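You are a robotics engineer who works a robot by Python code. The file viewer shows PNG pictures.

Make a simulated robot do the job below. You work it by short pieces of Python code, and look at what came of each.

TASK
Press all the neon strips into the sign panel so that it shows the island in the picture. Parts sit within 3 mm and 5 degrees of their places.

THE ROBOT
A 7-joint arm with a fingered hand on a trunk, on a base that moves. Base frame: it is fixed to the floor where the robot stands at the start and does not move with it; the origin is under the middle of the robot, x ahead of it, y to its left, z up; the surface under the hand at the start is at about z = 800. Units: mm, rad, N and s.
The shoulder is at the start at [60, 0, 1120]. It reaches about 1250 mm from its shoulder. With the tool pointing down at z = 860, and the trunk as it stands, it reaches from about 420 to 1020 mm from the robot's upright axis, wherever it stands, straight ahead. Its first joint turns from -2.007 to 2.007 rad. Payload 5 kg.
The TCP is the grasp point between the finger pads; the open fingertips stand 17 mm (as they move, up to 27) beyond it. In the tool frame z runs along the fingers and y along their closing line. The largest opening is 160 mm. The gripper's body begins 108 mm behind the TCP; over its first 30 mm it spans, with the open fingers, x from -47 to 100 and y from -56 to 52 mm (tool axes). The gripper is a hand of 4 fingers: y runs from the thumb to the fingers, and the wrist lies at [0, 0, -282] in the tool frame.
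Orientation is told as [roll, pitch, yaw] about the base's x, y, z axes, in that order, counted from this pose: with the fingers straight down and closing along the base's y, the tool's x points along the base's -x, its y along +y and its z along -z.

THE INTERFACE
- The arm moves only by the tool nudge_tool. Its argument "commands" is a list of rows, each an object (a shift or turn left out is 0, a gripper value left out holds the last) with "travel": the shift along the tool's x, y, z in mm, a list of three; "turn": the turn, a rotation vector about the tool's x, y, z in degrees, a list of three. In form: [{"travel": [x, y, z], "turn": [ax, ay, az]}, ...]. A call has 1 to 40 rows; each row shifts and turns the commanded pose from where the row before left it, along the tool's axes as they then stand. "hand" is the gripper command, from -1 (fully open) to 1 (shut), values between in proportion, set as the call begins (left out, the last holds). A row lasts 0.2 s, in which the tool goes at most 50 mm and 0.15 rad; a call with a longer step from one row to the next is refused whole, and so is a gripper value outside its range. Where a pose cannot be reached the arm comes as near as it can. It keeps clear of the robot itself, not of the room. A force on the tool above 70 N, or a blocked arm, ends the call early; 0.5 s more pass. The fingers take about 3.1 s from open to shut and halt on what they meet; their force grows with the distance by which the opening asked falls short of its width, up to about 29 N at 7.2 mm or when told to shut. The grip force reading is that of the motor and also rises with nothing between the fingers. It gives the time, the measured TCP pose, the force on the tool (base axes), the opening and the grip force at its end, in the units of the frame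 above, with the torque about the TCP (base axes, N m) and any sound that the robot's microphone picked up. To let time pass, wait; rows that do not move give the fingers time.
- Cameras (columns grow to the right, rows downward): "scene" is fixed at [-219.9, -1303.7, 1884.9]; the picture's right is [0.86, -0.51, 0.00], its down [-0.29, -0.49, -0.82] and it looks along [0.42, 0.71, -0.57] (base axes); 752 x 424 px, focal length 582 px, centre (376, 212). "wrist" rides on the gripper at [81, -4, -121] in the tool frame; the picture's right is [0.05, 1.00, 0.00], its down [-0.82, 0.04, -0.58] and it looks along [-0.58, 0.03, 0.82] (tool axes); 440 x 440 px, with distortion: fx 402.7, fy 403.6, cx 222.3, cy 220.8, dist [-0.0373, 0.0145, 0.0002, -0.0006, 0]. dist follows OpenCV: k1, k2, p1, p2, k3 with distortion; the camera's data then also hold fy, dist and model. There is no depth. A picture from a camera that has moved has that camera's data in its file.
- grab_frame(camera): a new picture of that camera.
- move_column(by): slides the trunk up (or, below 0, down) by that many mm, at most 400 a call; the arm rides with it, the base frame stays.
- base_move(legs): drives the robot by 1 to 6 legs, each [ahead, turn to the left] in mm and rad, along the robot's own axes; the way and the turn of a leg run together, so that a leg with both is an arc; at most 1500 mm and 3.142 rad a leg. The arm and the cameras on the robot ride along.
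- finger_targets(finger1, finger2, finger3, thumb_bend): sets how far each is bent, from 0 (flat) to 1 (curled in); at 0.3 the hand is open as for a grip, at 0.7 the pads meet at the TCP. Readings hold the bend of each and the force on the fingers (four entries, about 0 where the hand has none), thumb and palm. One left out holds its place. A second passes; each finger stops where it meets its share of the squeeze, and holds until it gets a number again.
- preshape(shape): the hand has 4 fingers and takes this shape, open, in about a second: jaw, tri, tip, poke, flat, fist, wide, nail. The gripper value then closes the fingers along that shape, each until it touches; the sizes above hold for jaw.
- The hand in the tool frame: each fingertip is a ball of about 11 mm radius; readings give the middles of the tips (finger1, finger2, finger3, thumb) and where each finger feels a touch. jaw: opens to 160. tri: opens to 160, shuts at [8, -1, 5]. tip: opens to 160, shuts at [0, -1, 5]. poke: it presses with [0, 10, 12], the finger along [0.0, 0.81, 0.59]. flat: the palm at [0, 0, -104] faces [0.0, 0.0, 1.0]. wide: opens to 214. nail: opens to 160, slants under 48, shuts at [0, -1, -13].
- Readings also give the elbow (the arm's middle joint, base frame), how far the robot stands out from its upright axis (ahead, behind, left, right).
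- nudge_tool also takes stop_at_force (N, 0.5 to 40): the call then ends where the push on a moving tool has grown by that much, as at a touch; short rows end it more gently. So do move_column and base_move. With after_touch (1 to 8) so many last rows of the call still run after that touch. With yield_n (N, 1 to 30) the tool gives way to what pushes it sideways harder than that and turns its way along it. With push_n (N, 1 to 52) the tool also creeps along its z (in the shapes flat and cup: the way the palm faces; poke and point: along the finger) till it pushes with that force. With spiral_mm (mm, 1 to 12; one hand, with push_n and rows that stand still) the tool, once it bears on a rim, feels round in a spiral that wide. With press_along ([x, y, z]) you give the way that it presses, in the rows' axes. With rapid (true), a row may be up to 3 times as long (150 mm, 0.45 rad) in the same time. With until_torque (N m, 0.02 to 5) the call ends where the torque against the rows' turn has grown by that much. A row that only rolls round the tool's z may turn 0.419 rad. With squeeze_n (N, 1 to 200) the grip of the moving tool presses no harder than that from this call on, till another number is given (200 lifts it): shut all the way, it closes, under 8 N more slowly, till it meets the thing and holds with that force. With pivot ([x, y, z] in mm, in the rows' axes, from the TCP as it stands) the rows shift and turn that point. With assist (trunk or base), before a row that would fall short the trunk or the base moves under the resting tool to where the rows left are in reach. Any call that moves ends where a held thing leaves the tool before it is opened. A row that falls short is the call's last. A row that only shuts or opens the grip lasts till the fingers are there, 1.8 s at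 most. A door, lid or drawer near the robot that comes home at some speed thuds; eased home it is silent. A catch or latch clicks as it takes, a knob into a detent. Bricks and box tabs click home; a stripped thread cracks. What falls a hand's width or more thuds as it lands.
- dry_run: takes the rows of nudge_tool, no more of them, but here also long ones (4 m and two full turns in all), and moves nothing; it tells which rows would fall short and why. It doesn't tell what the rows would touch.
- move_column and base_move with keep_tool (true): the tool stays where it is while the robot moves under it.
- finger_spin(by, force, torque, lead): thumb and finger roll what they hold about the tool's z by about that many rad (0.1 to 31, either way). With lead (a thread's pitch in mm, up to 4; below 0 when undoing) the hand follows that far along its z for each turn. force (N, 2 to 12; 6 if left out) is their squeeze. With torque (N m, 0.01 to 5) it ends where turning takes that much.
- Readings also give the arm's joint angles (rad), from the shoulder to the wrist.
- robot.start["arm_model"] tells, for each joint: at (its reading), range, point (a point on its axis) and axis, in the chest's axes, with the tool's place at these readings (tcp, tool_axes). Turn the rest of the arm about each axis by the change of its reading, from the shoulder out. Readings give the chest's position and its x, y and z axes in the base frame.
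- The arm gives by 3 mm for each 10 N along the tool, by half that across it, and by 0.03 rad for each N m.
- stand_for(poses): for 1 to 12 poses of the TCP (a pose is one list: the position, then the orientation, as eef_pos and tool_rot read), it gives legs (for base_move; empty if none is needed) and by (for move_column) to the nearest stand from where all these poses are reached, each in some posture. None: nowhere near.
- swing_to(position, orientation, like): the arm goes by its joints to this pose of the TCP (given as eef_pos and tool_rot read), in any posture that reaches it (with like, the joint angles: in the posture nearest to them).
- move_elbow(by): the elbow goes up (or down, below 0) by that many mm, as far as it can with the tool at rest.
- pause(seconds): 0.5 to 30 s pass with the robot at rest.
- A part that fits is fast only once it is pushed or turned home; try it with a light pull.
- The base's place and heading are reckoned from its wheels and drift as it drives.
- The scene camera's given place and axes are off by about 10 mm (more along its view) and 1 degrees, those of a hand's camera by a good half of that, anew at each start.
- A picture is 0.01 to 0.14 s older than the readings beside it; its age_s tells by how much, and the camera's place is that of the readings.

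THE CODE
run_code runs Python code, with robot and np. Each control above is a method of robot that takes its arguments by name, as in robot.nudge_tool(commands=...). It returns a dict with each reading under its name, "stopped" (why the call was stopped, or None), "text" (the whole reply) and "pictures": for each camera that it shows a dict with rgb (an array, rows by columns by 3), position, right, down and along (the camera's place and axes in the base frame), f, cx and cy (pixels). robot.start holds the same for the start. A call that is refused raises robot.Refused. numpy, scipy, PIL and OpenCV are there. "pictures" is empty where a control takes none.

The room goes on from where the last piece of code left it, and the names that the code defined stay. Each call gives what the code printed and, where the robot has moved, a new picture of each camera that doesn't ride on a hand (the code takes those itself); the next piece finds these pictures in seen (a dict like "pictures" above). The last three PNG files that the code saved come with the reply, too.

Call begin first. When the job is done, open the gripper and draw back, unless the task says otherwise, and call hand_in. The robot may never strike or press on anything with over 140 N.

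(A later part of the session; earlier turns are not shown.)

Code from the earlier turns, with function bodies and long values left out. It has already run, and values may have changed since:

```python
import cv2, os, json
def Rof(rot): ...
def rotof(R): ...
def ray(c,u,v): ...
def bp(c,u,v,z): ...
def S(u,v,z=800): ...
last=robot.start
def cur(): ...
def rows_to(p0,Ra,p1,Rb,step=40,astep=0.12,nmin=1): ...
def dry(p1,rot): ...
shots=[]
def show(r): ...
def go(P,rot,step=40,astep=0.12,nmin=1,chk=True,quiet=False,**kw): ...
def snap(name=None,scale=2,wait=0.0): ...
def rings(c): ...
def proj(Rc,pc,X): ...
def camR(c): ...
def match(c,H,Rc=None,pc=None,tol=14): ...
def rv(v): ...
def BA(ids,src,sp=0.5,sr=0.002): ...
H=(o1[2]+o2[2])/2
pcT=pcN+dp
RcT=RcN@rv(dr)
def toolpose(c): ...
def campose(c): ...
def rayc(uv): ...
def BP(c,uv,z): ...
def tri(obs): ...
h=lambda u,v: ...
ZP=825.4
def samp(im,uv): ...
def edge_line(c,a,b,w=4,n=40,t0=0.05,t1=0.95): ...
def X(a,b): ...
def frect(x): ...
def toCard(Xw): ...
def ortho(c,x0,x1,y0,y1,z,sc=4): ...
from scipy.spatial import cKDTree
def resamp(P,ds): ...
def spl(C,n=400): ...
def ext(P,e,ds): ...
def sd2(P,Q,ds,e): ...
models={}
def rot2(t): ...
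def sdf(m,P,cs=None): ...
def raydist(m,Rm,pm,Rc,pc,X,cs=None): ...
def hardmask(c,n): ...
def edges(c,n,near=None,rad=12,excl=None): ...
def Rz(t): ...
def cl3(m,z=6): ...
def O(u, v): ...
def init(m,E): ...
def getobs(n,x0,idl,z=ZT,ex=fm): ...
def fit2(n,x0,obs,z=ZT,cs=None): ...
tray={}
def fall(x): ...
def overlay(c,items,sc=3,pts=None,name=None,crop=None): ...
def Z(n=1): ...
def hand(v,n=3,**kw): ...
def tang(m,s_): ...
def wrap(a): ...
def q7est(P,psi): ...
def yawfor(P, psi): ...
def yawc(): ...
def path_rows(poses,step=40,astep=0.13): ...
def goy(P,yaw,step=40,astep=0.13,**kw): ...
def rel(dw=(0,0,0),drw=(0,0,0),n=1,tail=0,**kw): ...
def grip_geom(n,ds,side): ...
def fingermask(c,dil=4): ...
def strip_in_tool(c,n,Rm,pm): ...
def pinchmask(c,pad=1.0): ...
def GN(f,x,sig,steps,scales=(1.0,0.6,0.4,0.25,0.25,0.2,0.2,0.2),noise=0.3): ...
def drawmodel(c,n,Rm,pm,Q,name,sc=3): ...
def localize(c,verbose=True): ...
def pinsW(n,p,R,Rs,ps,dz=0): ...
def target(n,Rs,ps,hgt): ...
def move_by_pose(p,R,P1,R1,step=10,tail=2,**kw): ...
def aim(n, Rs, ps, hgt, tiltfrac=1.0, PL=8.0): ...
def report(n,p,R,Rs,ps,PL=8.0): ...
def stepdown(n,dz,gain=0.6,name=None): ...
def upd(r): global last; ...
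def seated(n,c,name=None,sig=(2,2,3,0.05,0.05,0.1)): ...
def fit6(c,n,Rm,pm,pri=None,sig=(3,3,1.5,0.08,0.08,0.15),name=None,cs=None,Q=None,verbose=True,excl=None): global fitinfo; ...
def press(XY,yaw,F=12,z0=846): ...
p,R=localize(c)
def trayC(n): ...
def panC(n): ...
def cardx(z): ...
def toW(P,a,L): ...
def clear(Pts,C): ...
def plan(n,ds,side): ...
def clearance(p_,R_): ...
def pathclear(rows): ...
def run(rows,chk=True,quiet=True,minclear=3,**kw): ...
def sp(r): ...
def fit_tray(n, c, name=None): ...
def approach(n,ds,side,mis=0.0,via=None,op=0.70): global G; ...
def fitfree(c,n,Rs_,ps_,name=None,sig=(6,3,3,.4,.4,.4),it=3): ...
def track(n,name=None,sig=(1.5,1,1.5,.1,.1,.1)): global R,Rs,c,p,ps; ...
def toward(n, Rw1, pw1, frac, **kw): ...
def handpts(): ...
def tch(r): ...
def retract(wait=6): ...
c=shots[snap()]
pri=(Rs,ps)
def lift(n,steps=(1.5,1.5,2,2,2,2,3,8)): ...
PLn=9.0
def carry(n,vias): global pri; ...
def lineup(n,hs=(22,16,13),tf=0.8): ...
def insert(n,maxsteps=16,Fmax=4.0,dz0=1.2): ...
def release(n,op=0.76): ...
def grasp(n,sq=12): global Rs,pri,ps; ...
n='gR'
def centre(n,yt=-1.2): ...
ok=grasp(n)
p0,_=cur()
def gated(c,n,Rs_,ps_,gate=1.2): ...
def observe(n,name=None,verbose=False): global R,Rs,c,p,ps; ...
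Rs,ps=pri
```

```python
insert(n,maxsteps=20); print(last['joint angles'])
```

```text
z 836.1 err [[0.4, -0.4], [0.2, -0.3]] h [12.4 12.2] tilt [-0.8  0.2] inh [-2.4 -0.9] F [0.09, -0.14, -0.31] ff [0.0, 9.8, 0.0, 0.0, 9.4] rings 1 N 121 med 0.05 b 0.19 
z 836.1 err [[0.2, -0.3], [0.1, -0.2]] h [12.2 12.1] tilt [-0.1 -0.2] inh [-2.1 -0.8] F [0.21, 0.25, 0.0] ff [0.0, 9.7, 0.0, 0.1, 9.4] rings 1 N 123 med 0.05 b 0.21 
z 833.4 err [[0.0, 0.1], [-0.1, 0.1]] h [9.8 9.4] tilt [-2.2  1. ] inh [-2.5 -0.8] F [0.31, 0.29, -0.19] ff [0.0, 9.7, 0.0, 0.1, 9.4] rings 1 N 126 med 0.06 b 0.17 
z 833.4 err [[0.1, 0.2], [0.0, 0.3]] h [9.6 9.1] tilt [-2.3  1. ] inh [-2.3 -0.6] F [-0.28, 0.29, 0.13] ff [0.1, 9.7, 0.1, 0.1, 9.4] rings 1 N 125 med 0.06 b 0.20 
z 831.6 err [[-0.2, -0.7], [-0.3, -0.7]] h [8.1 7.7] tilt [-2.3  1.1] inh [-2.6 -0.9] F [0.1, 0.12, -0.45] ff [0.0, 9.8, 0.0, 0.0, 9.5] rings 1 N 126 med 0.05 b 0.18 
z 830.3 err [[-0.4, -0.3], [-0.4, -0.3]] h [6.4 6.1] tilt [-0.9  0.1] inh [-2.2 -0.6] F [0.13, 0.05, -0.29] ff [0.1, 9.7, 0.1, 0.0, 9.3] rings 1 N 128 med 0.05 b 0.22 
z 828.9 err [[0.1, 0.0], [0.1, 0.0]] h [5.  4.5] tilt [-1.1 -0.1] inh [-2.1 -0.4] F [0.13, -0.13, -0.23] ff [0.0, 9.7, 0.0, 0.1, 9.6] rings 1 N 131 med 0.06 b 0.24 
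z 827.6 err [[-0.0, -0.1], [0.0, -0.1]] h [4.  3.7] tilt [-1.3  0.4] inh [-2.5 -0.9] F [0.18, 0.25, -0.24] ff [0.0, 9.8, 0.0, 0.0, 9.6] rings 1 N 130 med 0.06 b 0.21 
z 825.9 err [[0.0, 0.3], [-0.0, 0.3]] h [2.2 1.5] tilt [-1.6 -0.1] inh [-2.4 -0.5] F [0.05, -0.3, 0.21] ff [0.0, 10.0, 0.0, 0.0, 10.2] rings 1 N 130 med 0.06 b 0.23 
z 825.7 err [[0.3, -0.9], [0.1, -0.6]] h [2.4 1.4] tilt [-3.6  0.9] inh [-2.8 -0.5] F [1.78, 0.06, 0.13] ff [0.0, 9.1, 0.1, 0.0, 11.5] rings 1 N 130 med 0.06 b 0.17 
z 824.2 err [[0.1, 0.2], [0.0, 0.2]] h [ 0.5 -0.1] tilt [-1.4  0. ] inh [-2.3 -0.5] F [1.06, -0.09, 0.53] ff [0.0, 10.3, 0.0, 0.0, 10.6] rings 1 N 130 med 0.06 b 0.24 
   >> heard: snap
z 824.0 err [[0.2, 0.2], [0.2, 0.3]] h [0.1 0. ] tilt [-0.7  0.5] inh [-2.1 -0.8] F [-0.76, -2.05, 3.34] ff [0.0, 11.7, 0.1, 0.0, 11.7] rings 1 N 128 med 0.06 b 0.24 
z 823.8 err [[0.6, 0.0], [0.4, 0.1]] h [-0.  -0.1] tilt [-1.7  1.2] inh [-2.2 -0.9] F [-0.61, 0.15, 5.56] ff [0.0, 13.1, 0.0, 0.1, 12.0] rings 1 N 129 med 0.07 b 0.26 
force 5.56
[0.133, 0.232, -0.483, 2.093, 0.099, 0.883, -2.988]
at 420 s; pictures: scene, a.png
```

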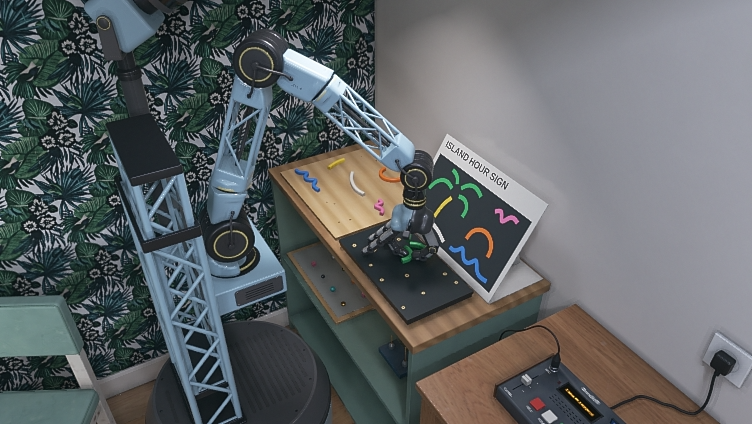

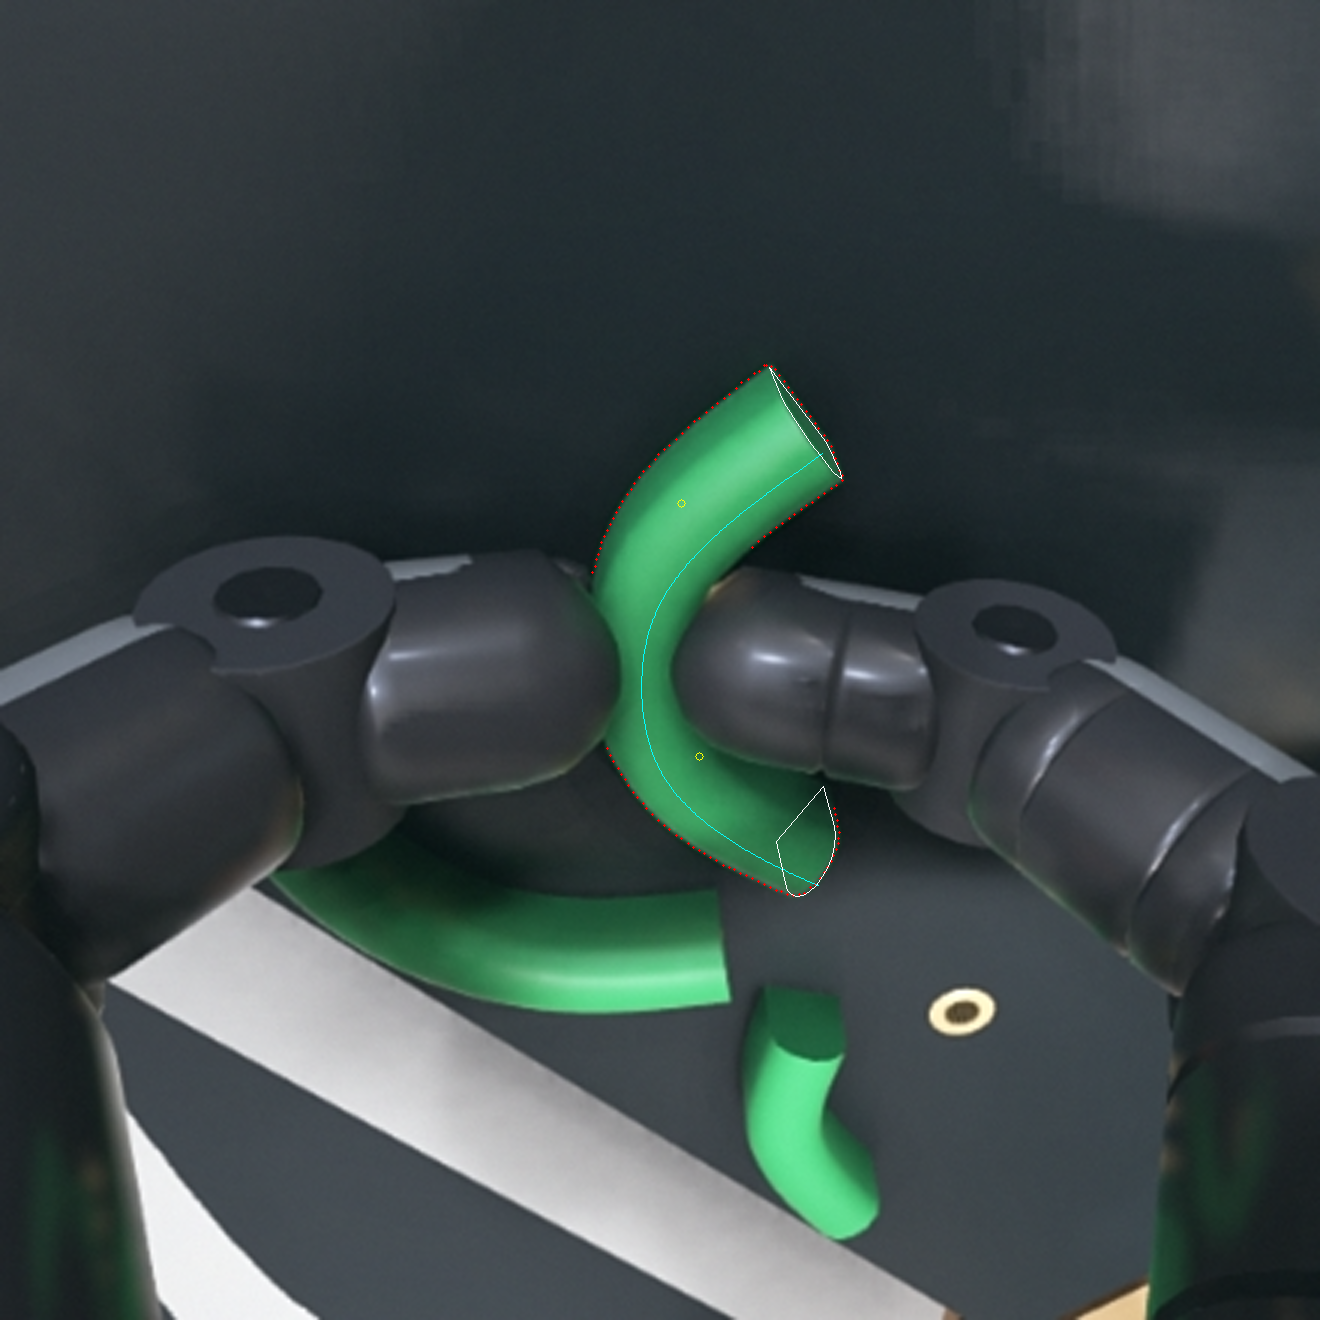

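```python
def seated(n,c,name=None,sig=(2,2,3,0.05,0.05,0.1)):
    p,R=c['tp'] if 'tp' in c else toolpose(c); m=models[n]
    Rs_,ps_=R.T,R.T@(np.r_[m['o'],ZP]-p)
    Rs_,ps_=fit6(c,n,Rs_,ps_,sig=sig,name=name,verbose=False,Q=gated(c,n,Rs_,ps_,2.0))
    b=pinsW(n,p,R,Rs_,ps_)-H[list(m['holes'])]; print(n,'base - socket',b.round(1).tolist(),'tilt',np.degrees((R@Rs_[:,2])[:2]).round(1),fitinfo['N'])
release(n)
for n_,dss in (('pink',range(-20,28,2)),('blue',range(-16,14,3))):
    m=models[n_]; T=cKDTree(m['C'])
    for ds in dss:
        g,ta=tang(m,m['L']/2+ds); psi=ta+np.pi; yv=np.array([-np.sin(psi),np.cos(psi)]); xv=-np.array([np.cos(psi),np.sin(psi)]); com=m['C'].mean(0)-g
        cl=lambda y,r_: round(T.query(g+y*yv)[0]-5.5-r_,1)
        print('com',np.round([com@xv,com@yv]),'thumb',cl(-17,11.5),cl(-21,11.5),cl(-24,11.5),'finger',cl(15,9.5),cl(22,9.5),end='  ');plan(n_,ds,1)
```

```text
open 17.0 [0.0, 0.1, 0.1, 0.0, 5.2, 0.1] [-1.23, -0.4, 3.18]
t 424.2 pos [484.0, -276.4, 848.2] rot [0.03, 0.036, 0.748] F [0.4, -0.4, 0.3] T [0.02, 0.02, 0.01] gap 19.5 ff 0.0 stop None
loc [11] rms 0.02 d [ 0.86 -0.62 -0.18] [-0.2 -0.1 -0.9] p [ 484.91 -277.57  848.61]
gR base - socket [[0.2, 0.1, -0.2], [0.1, 0.2, -0.4]] tilt [-0.4 -0. ] 158
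com [  6. -12.] thumb -6.1 -7.1 -7.5 finger -3.2 -3.6  pink ds-20 s1 pick q7 -1.63 place q7 -2.93 | tray:white-5 | panel:orange-11,gR-13 pinch:
com [  4. -12.] thumb -8.8 -10.1 -10.8 finger -2.0 -2.7  pink ds-18 s1 pick q7 -1.58 place q7 -2.88 | tray:white-9 | panel:orange-7,gR-14 pinch:
com [  1. -12.] thumb -11.3 -12.8 -13.6 finger -0.6 -1.5  pink ds-16 s1 pick q7 -1.54 place q7 -2.85 | tray:white-11 | panel:orange-6,gR-15 pinch:
com [ -1. -12.] thumb -13.1 -14.7 -15.6 finger 0.0 0.4  pink ds-14 s1 pick q7 -1.54 place q7 -2.85 | tray:white-9 | panel:orange-7,gR-15 pinch:
com [ -2. -12.] thumb -14.2 -15.5 -16.3 finger -0.0 3.5  pink ds-12 s1 pick q7 -1.59 place q7 -2.91 | tray:white-1 | panel:orange-13,gR-15 pinch:
com [ -3. -13.] thumb -14.4 -15.4 -16.0 finger 0.0 7.0  pink ds-10 s1 pick q7 -1.69 place q7 -3.01 | tray: | panel:orange-14,gR-16 pinch:
com [ -3. -13.] thumb -13.6 -13.9 -14.0 finger -0.0 7.0  pink ds-8 s1 pick q7 -1.86 place q7 3.10 | tray:white-11 | panel:blue-6,orange3 pinch:
com [ -0. -14.] thumb -9.7 -8.6 -7.7 finger -0.0 7.0  pink ds-6 s1 pick q7 -2.21 place q7 2.75 | tray: | panel:blue-16,orange-13 pinch:
com [  5. -12.] thumb -7.6 -5.7 -4.0 finger -0.0 7.0  pink ds-4 s1 pick q7 -2.74 place q7 2.22 | tray: | panel:blue-15 pinch:
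com [  8. -10.] thumb -12.3 -11.7 -10.9 finger -0.0 7.0  pink ds-2 s1 pick q7 3.12 place q7 1.81 | tray: | panel:orange2 pinch:
com [ 7. -8.] thumb -14.0 -14.3 -13.9 finger 0.0 7.0  pink ds+0 s1 pick q7 2.90 place q7 1.59 | tray: | panel: pinch:
com [ 7. -7.] thumb -14.4 -15.1 -15.1 finger 0.0 7.0  pink ds+2 s1 pick q7 2.78 place q7 1.47 | tray: | panel: pinch:
com [ 5. -7.] thumb -13.7 -14.7 -15.0 finger -0.0 7.0  pink ds+4 s1 pick q7 2.70 place q7 1.39 | tray: PANEL/CARDBASE(-92) | panel: pinch:
com [ 3. -7.] thumb -12.0 -13.0 -13.2 finger -0.0 7.0  pink ds+6 s1 pick q7 2.68 place q7 1.38 | tray: PANEL/CARDBASE(-95) | panel: pinch:
com [ 1. -7.] thumb -9.7 -10.5 -10.7 finger 0.0 7.0  pink ds+8 s1 pick q7 2.70 place q7 1.40 | tray: PANEL/CARDBASE(-95) | panel: pinch:
com [-1. -7.] thumb -7.5 -8.2 -8.2 finger -0.0 7.0  pink ds+10 s1 pick q7 2.71 place q7 1.42 | tray: PANEL/CARDBASE(-95) | panel: pinch:
com [-3. -7.] thumb -5.4 -6.0 -6.0 finger -0.0 7.0  pink ds+12 s1 pick q7 2.72 place q7 1.43 | tray: PANEL/CARDBASE(-96) | panel: pinch:
com [-5. -7.] thumb -3.2 -3.8 -3.8 finger 0.0 5.6  pink ds+14 s1 pick q7 2.73 place q7 1.44 | tray: PANEL/CARDBASE(-96) | panel: pinch:
com [-7. -6.] thumb -0.7 -1.1 -1.0 finger -0.0 4.4  pink ds+16 s1 pick q7 2.75 place q7 1.47 | tray: PANEL/CARDBASE(-95) | panel: pinch:
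com [-10.  -6.] thumb 0.0 2.4 2.7 finger -0.0 4.0  pink ds+18 s1 pick q7 2.82 place q7 1.54 | tray: | panel: pinch:
com [-12.  -4.] thumb 0.0 4.0 7.0 finger -0.0 4.3  pink ds+20 s1 pick q7 2.93 place q7 1.65 | tray: | panel: pinch:
com [-15.  -3.] thumb 0.0 4.0 7.0 finger -0.0 5.1  pink ds+22 s1 pick q7 3.06 place q7 1.79 | tray: | panel: pinch:
com [-17.  -0.] thumb 0.0 4.0 7.0 finger -0.0 5.9  pink ds+24 s1 pick q7 -3.09 place q7 1.93 | tray: | panel: pinch:
com [-19.   2.] thumb 0.0 4.0 7.0 finger -0.0 5.8  pink ds+26 s1 pick q7 -2.97 place q7 2.05 | tray: | panel:orange-5 pinch:
com [11. -9.] thumb -0.0 3.1 4.3 finger -0.0 7.0  blue ds-16 s1 pick q7 -2.32 place q7 2.57 | tray: | panel: pinch:
com [10. -8.] thumb 0.0 3.3 4.9 finger 0.0 7.0  blue ds-13 s1 pick q7 -2.48 place q7 2.41 | tray: | panel: pinch:
com [ 8. -6.] thumb 0.0 3.3 5.2 finger 0.0 7.0  blue ds-10 s1 pick q7 -2.63 place q7 2.26 | tray: | panel: pinch:
com [ 6. -6.] thumb -0.0 3.2 5.4 finger 0.0 7.0  blue ds-7 s1 pick q7 -2.77 place q7 2.13 | tray: | panel: pinch:
com [ 3. -5.] thumb -0.1 3.3 4.8 finger 0.0 7.0  blue ds-4 s1 pick q7 -2.93 place q7 1.97 | tray: | panel: pinch:
com [ 1. -4.] thumb -0.1 2.6 3.2 finger 0.0 7.0  blue ds-1 s1 pick q7 -3.13 place q7 1.77 | tray: | panel: pinch:
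com [-1. -4.] thumb -0.2 1.7 1.8 finger -0.0 7.0  blue ds+2 s1 pick q7 2.97 place q7 1.60 | tray: | panel: pinch:
com [-3. -5.] thumb -0.0 2.1 1.7 finger -0.0 5.8  blue ds+5 s1 pick q7 2.84 place q7 1.47 | tray: | panel: pinch:
com [-6. -5.] thumb 0.0 3.8 3.3 finger -0.0 1.5  blue ds+8 s1 pick q7 2.77 place q7 1.41 | tray: | panel: pinch:
com [-9. -5.] thumb 0.0 4.0 5.2 finger -1.0 -2.4  blue ds+11 s1 pick q7 2.72 place q7 1.37 | tray: | panel: pinch:
at 425 s; pictures: scene, c.png
```

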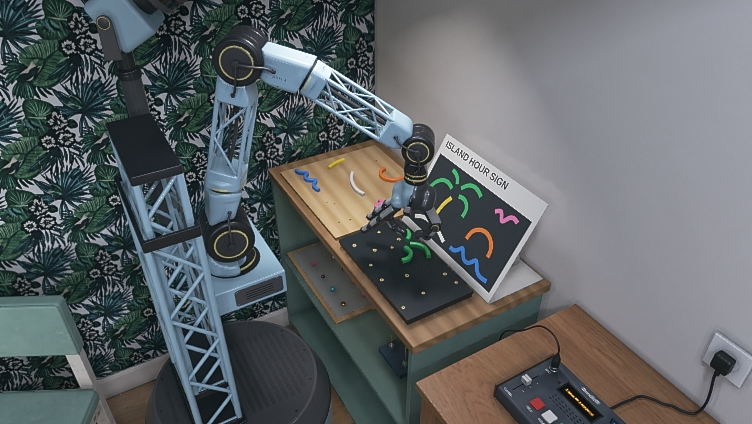

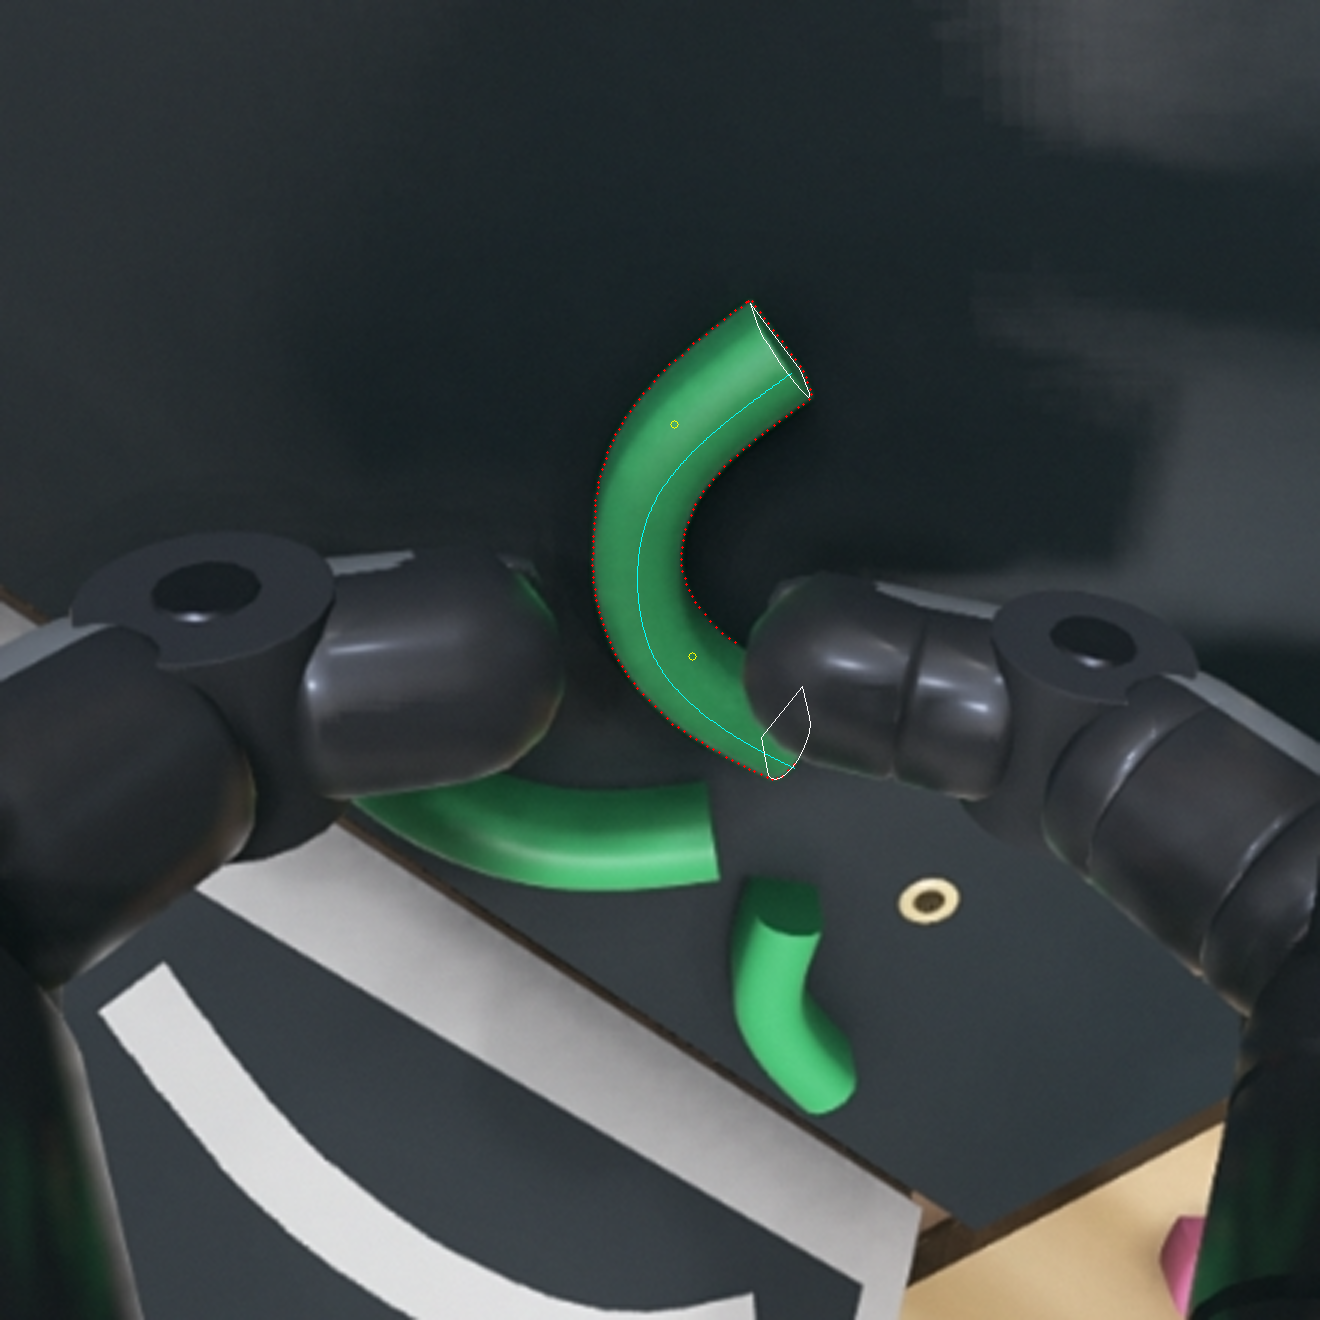

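```python
def hardmask(c,n):
    im=cv2.GaussianBlur(c['rgb'].astype(np.float32),(0,0),0.6); R,G,B=im[...,0],im[...,1],im[...,2]; S=R+G+B+6
    if n[0]=='g': return ((G-R)/S>0.07)&(G>B+4)&(G>22)
    if n=='blue': return ((B-R)/S>0.15)&(B>30)
    if n=='pink': return (((R-G)-0.8*(G-B).clip(0))/S>0.09)&(R>28)
    if n=='orange': return ((R-G)/S>0.16)&(R>32)&(G>B)
    if n=='yellow': return (((G-B)-0.9*(R-G).clip(0))/S>0.09)&(R>G-4)&(R>35)
    if n=='white': return (np.abs(R-B)/S<0.055)&(S>200)
def approach(n,ds,side,mis=0.0,via=None,op=0.70,minclear=3):
    global G
    if last['shape']!='nail': upd(robot.preshape(shape='nail')); hand(op,n=12)
    else: hand(op,n=3)
    g,Pt,yt,Pp,yp=grip_geom(n,ds,side); G=dict(n=n,g=g,yp=yp+mis,yt=yt+mis,ds=ds,side=side,mis=mis)
    if via is not None: goy(via,yt+mis)
    goy(np.r_[Pt,870],yt+mis,quiet=False,minclear=minclear)
    c=shots[snap(wait=0.5)]; x,_,_=fit_tray(n,c,'b'); print('tray',tray[n][1].round(3),x.round(3),fitinfo['N'],fitinfo['med'].round(2))
    x[2]=tray[n][1][2]+wrap(x[2]-tray[n][1][2]); assert np.abs(x-tray[n][1])[:2].max()<3
    tray[n]=(0,(x+tray[n][1])/2)
    g,Pt,yt,Pp,yp=grip_geom(n,ds,side)
    goy(np.r_[Pt,836],yt+mis,step=15,minclear=minclear); rel(tail=1)
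    for z in (829,820,814):
        c=shots[snap()]; x,Rs_,ps_=fit_tray(n,c); p_,R_=toolpose(c); gt=Rs_@np.r_[g,8]+ps_
        d=R_@np.array([gt[0],gt[1]+0.8,0])*0.6; d[2]=z-p_[2]; r=rel(d,n=4,tail=2,stop_at_force=3)
        print('grip pt in tool',gt.round(1),r['eef_pos'],r.get('mean force'),r['finger forces'],r['stopped'] or '')
        if r['stopped']: break
    c=shots[snap()]; x,Rs_,ps_=fit_tray(n,c,'a'); print('grip pt in tool',(Rs_@np.r_[g,8]+ps_).round(1),{k:round(float(v)) for k,v in clearance(*cur()).items()},last['joint angles'][6])
n='pink'
goy([470,-160,910],-1.0)
approach(n,19,1,via=[480,-40,905],op=0.73)
```

```text
t 435.9 pos [541.7, -28.1, 869.5] rot [0.0, -0.005, 1.789] F [0.2, 0.4, 0.2] T [-0.01, -0.01, -0.01] gap 21.0 ff 0.0 stop None
  clear {'wall': 160.0, 'lwall': 363.7, 'card': 64.1} q7 2.833
tray [548.596 -20.6    -0.612] [547.732 -19.639  -0.606] 158 0.08
grip pt in tool [-1.1  0.1 17. ] [538.9, -28.0, 827.6] [-0.12, 0.25, -0.03] [0.0, 0.1, 0.0, 0.1, 0.1, 0.0] 
grip pt in tool [-0.8 -1.1  8.1] [536.8, -27.8, 820.7] [-0.1, -0.15, -0.21] [0.0, 0.0, 0.1, 0.0, 0.0, 0.0] 
grip pt in tool [-0.  -1.6 -0.1] [538.9, -28.3, 814.5] [0.01, -0.43, -0.17] [0.0, 0.1, 0.0, 0.0, 0.0, 0.0] 
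grip pt in tool [-0.4 -0.7 -5.8] {'wall': 162, 'lwall': 363, 'card': 43} 2.824
at 442 s; pictures: scene, b.png, a.png
```

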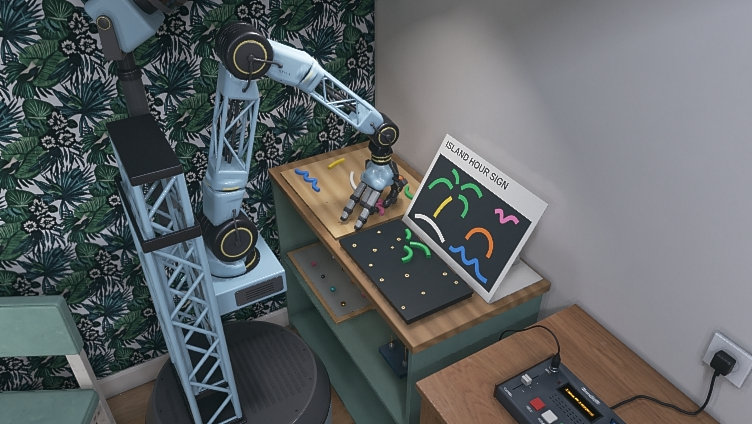

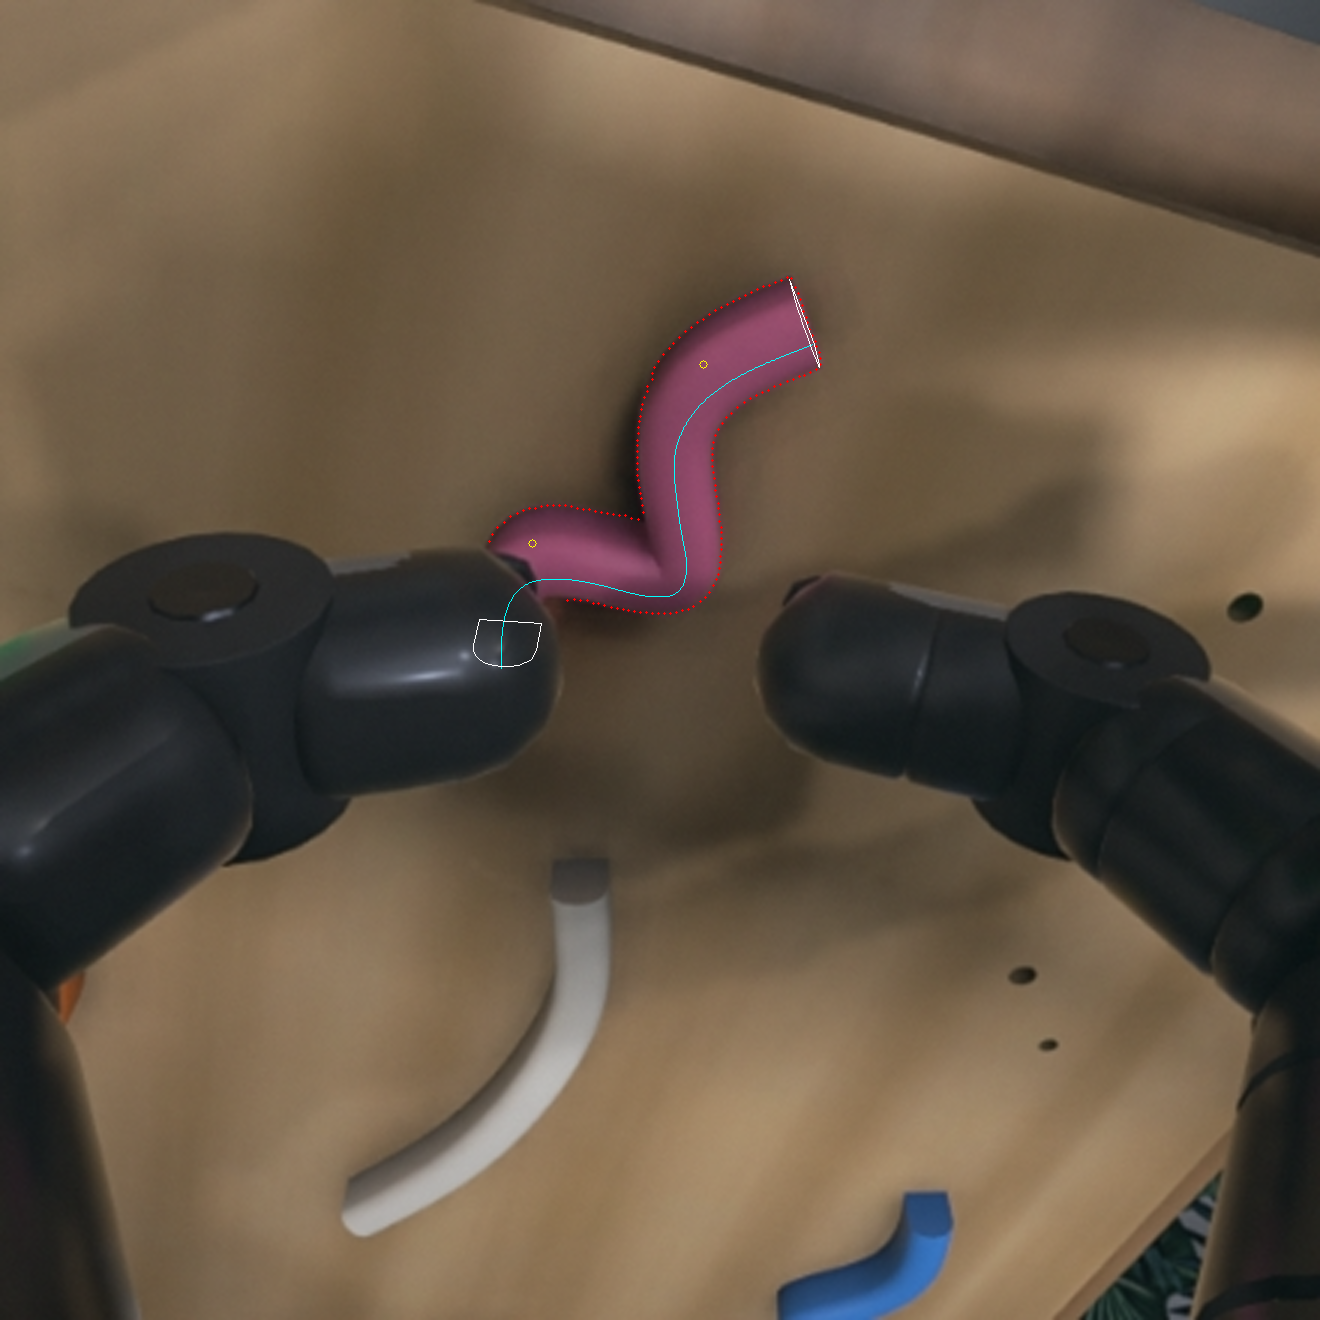

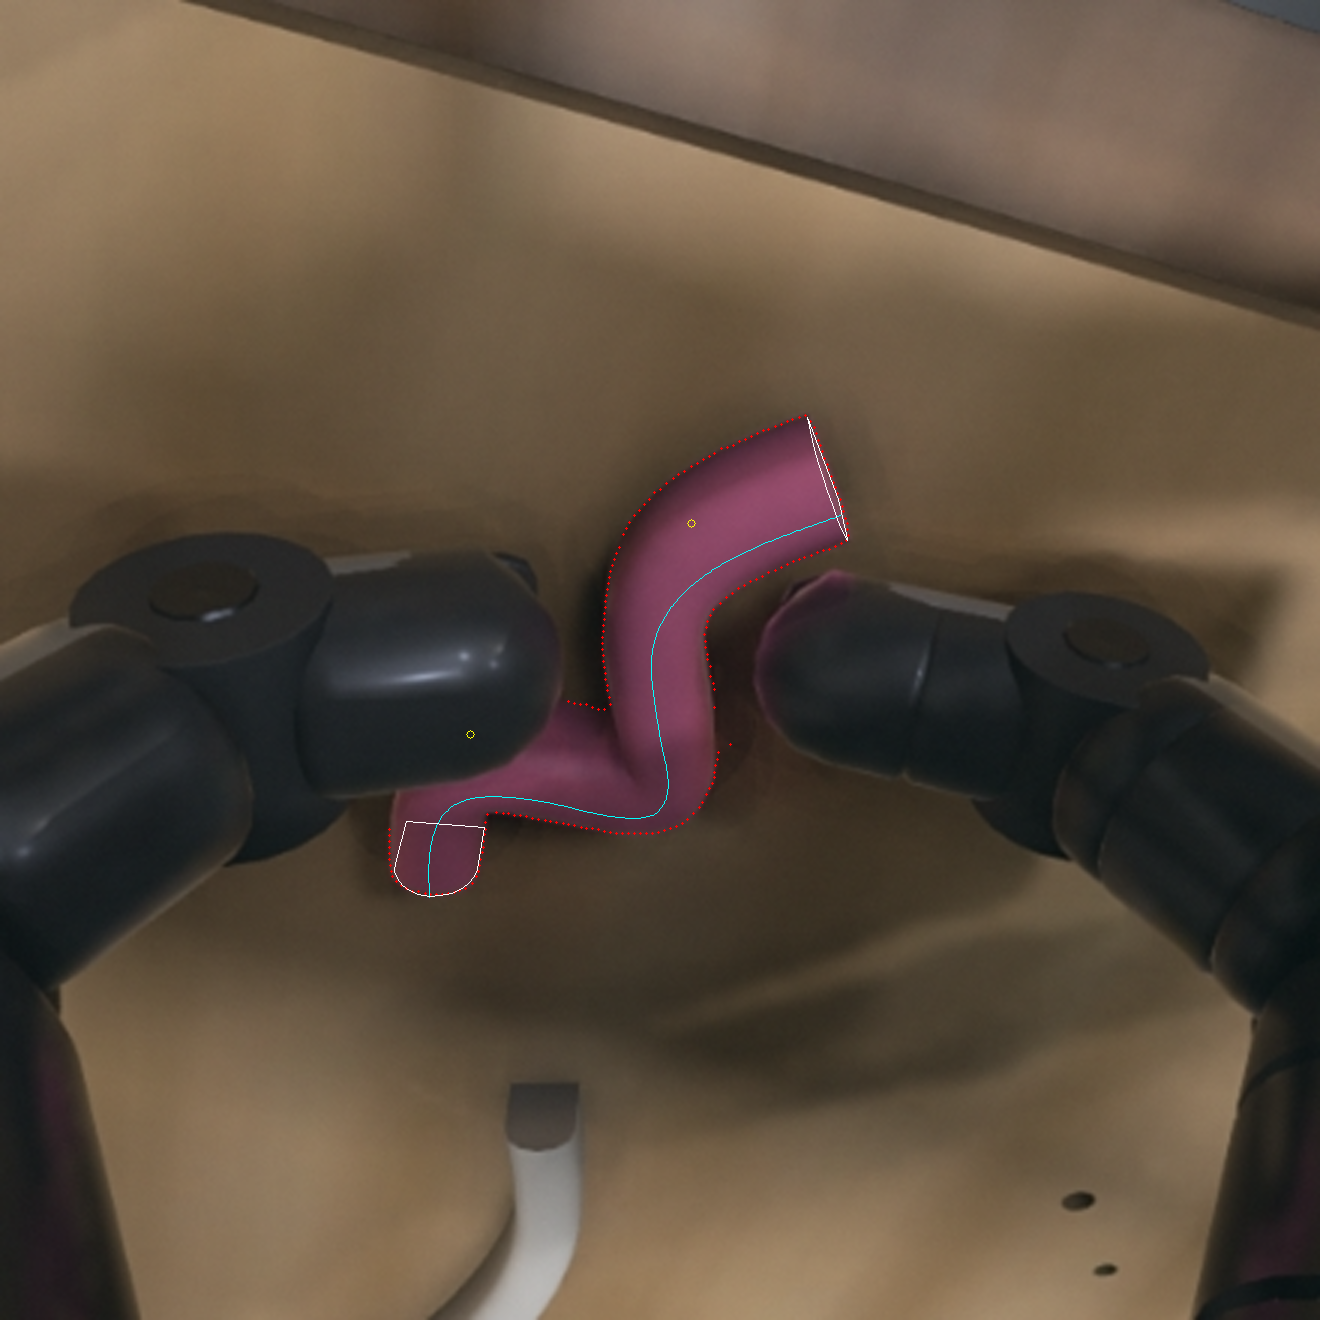

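```python
centre(n); ok=grasp(n); print(ok,tch(last))
```

```text
grip pt [-0.4 -0.7 -5.8]
touch [538.9, -28.8, 811.4] [0.3, -0.2, -0.2] [0.0, 0.2, 0.1, 0.1, 0.5, 0.0]
5 [537.9, -29.2, 810.8] [-0.28, -0.21, 1.0] [2.4, 3.5, 0.7, 0.0, 2.6, 0.0] 8.2 4.9  [[27.3, 117.4, -0.1], [3.2, 4.5, -7.6], [-30.7, 119.9, -1.3], [0.2, -7.7, -10.2]]
12 [537.9, -28.9, 813.9] [-3.33, -0.99, 4.89] [3.6, 9.2, 3.9, 0.1, 8.6, 0.1] 5.2 11.6  [[27.9, 110.6, 2.3], [3.4, 4.5, -6.8], [-30.1, 111.9, 3.1], [0.2, -7.1, -10.0]]
spare [29.3, 125.3, -15.8] [-30.3, 125.5, -16.1] [-3.35, -0.26, 2.93] [0.0, 12.4, 0.0, 0.0, 9.0, 0.0]  [-, [2.3, 5.8, -4.6], -, [0.0, -6.3, -10.5]]
base [[557.6, -0.4, 813.7], [538.9, -39.1, 813.2]] tips [[557.8, -0.5], [539.2, -39.2]] tilt [-2.   0.2] F [-3.35, -0.26, 2.93] [0.0, 12.4, 0.0, 0.0, 9.0, 0.0] med 0.08 
base [[557.2, -1.8, 814.3], [538.9, -40.7, 814.9]] tips [[557.5, -2.1], [539.2, -41.0]] tilt [-2.4  2. ] F [-1.21, 0.14, -0.47] [0.0, 10.4, 0.0, 0.1, 8.7, 0.0] med 0.06 
base [[557.0, -2.2, 815.8], [538.9, -41.1, 817.0]] tips [[557.4, -2.6], [539.3, -41.6]] tilt [-3.   3.1] F [-1.04, 0.12, -1.36] [0.0, 9.6, 0.0, 0.0, 8.1, 0.1] med 0.07 
base [[557.0, -2.4, 817.0], [539.1, -41.5, 818.0]] tips [[557.2, -2.7], [539.3, -41.8]] tilt [-1.4  2.1] F [-2.46, 0.59, -1.93] [0.0, 11.4, 0.0, 0.0, 7.5, 0.0] med 0.06 
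base [[557.3, -1.9, 820.7], [539.6, -41.0, 821.5]] tips [[557.9, -2.3], [540.1, -41.4]] tilt [-3.8  2.8] F [-0.11, 0.09, 0.09] [0.1, 9.7, 0.1, 0.1, 9.3, 0.0] med 0.05 
base [[556.8, -2.0, 822.7], [539.1, -41.2, 823.5]] tips [[557.3, -2.4], [539.6, -41.6]] tilt [-3.8  2.8] F [0.07, -0.31, -0.16] [0.1, 9.7, 0.0, 0.0, 9.4, 0.0] med 0.07 
base [[556.4, -1.4, 824.1], [538.6, -40.5, 824.9]] tips [[556.9, -1.8], [539.1, -40.9]] tilt [-3.6  2.8] F [-0.08, 0.0, -0.16] [0.0, 9.6, 0.0, 0.1, 9.4, 0.0] med 0.05 
base [[557.2, -1.3, 826.4], [539.4, -40.4, 827.2]] tips [[557.6, -1.7], [539.9, -40.8]] tilt [-3.2  2.7] F [-0.21, 0.14, -0.28] [0.1, 9.7, 0.0, 0.1, 9.4, 0.0] med 0.07 
base [[557.1, -2.4, 833.9], [539.4, -41.5, 834.9]] tips [[557.5, -2.8], [539.8, -42.0]] tilt [-3.2  3. ] F [-0.1, -0.02, -0.25] [0.0, 9.7, 0.0, 0.0, 9.4, 0.0] med 0.05 
True  [-, [0.1, 4.4, -7.2], -, [0.2, -6.1, -8.9]]
at 464 s; pictures: scene, a.png
```

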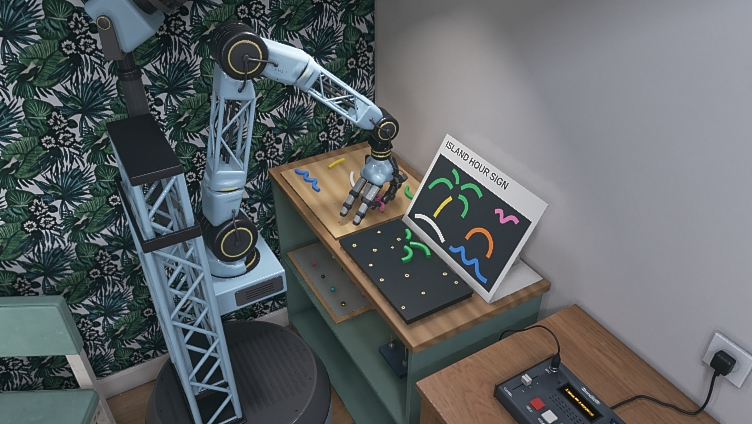

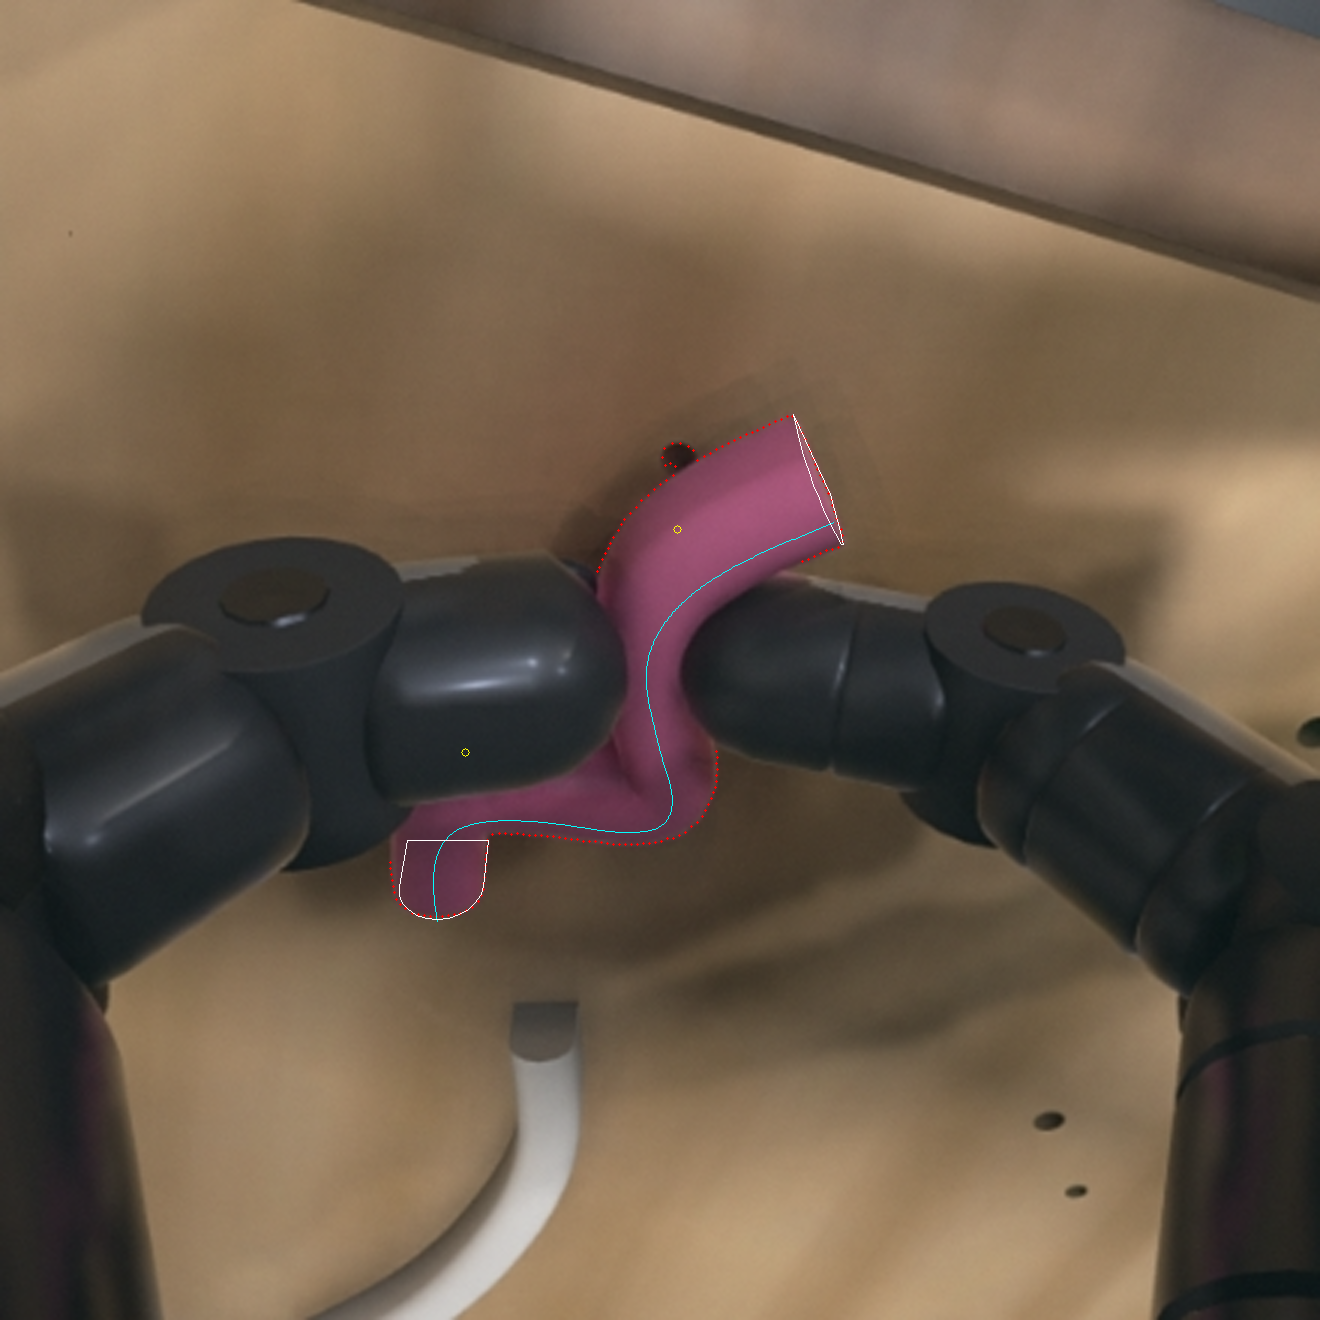

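```python
p0,_=cur()
carry(n,[([p0[0]-10,p0[1],895],yawc()),([490,-150,895],-4.2),([500,-380,895],G['yp'])])
lineup(n)
```

```text
t 470.7 pos [527.4, -413.8, 861.8] rot [0.004, 0.001, 2.342] F [-0.4, 0.6, -1.8] T [0.06, -0.01, 0.0] gap 130.2 ff 9.4 stop None
  clear {'wall': 158.1, 'lwall': 763.1, 'card': 41.7} q7 1.487
loc [15, 6, 1, 7, 2, 4] rms 0.05 d [ 0.12 -0.31  0.16] [-0.2  0.1  1. ] p [ 528.27 -415.03  862.51]
pink N 143 med 0.06 bias 0.02 d [ 0.06 -0.08  0.23] [ 0.1 -0.9  0.2] sd [0.28 0.06 0.43] [0.5 0.4 0.2] up [-0.048  0.046 -0.998] pins [[-22.0, -24.2, -3.0], [12.4, 1.6, -3.4]]
z 862.5 err [[-0.2, 0.5], [-0.6, 0.5]] h [39.8 40.5] tilt [-3.7  0.4] inh [-3.  -3.4] F [-0.12, -0.02, -0.41] ff [0.1, 9.4, 0.1, 0.0, 9.4] rings 6 N 143 med 0.06 b 0.02 
z 844.4 err [[0.2, 0.4], [0.2, 0.3]] h [22.  21.9] tilt [-1.2 -0.2] inh [-2.9 -3.3] F [-0.04, -0.13, -0.54] ff [0.0, 9.5, 0.0, 0.1, 9.4] rings 3 N 145 med 0.05 b 0.04 
z 839.2 err [[1.6, -0.8], [1.6, -0.8]] h [16.6 16.7] tilt [-0.9  0. ] inh [-2.9 -3.4] F [0.06, -0.04, -0.14] ff [0.0, 9.5, 0.0, 0.0, 9.4] rings 4 N 146 med 0.06 b 0.05 
z 834.9 err [[-1.2, -0.5], [-1.2, -0.5]] h [12.4 12.8] tilt [-1.2  0.4] inh [-3.1 -3.8] F [-0.37, -0.03, -0.22] ff [0.1, 9.5, 0.0, 0.0, 9.4] rings 4 N 148 med 0.05 b 0.03
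at 475 s; pictures: scene, a.png
```

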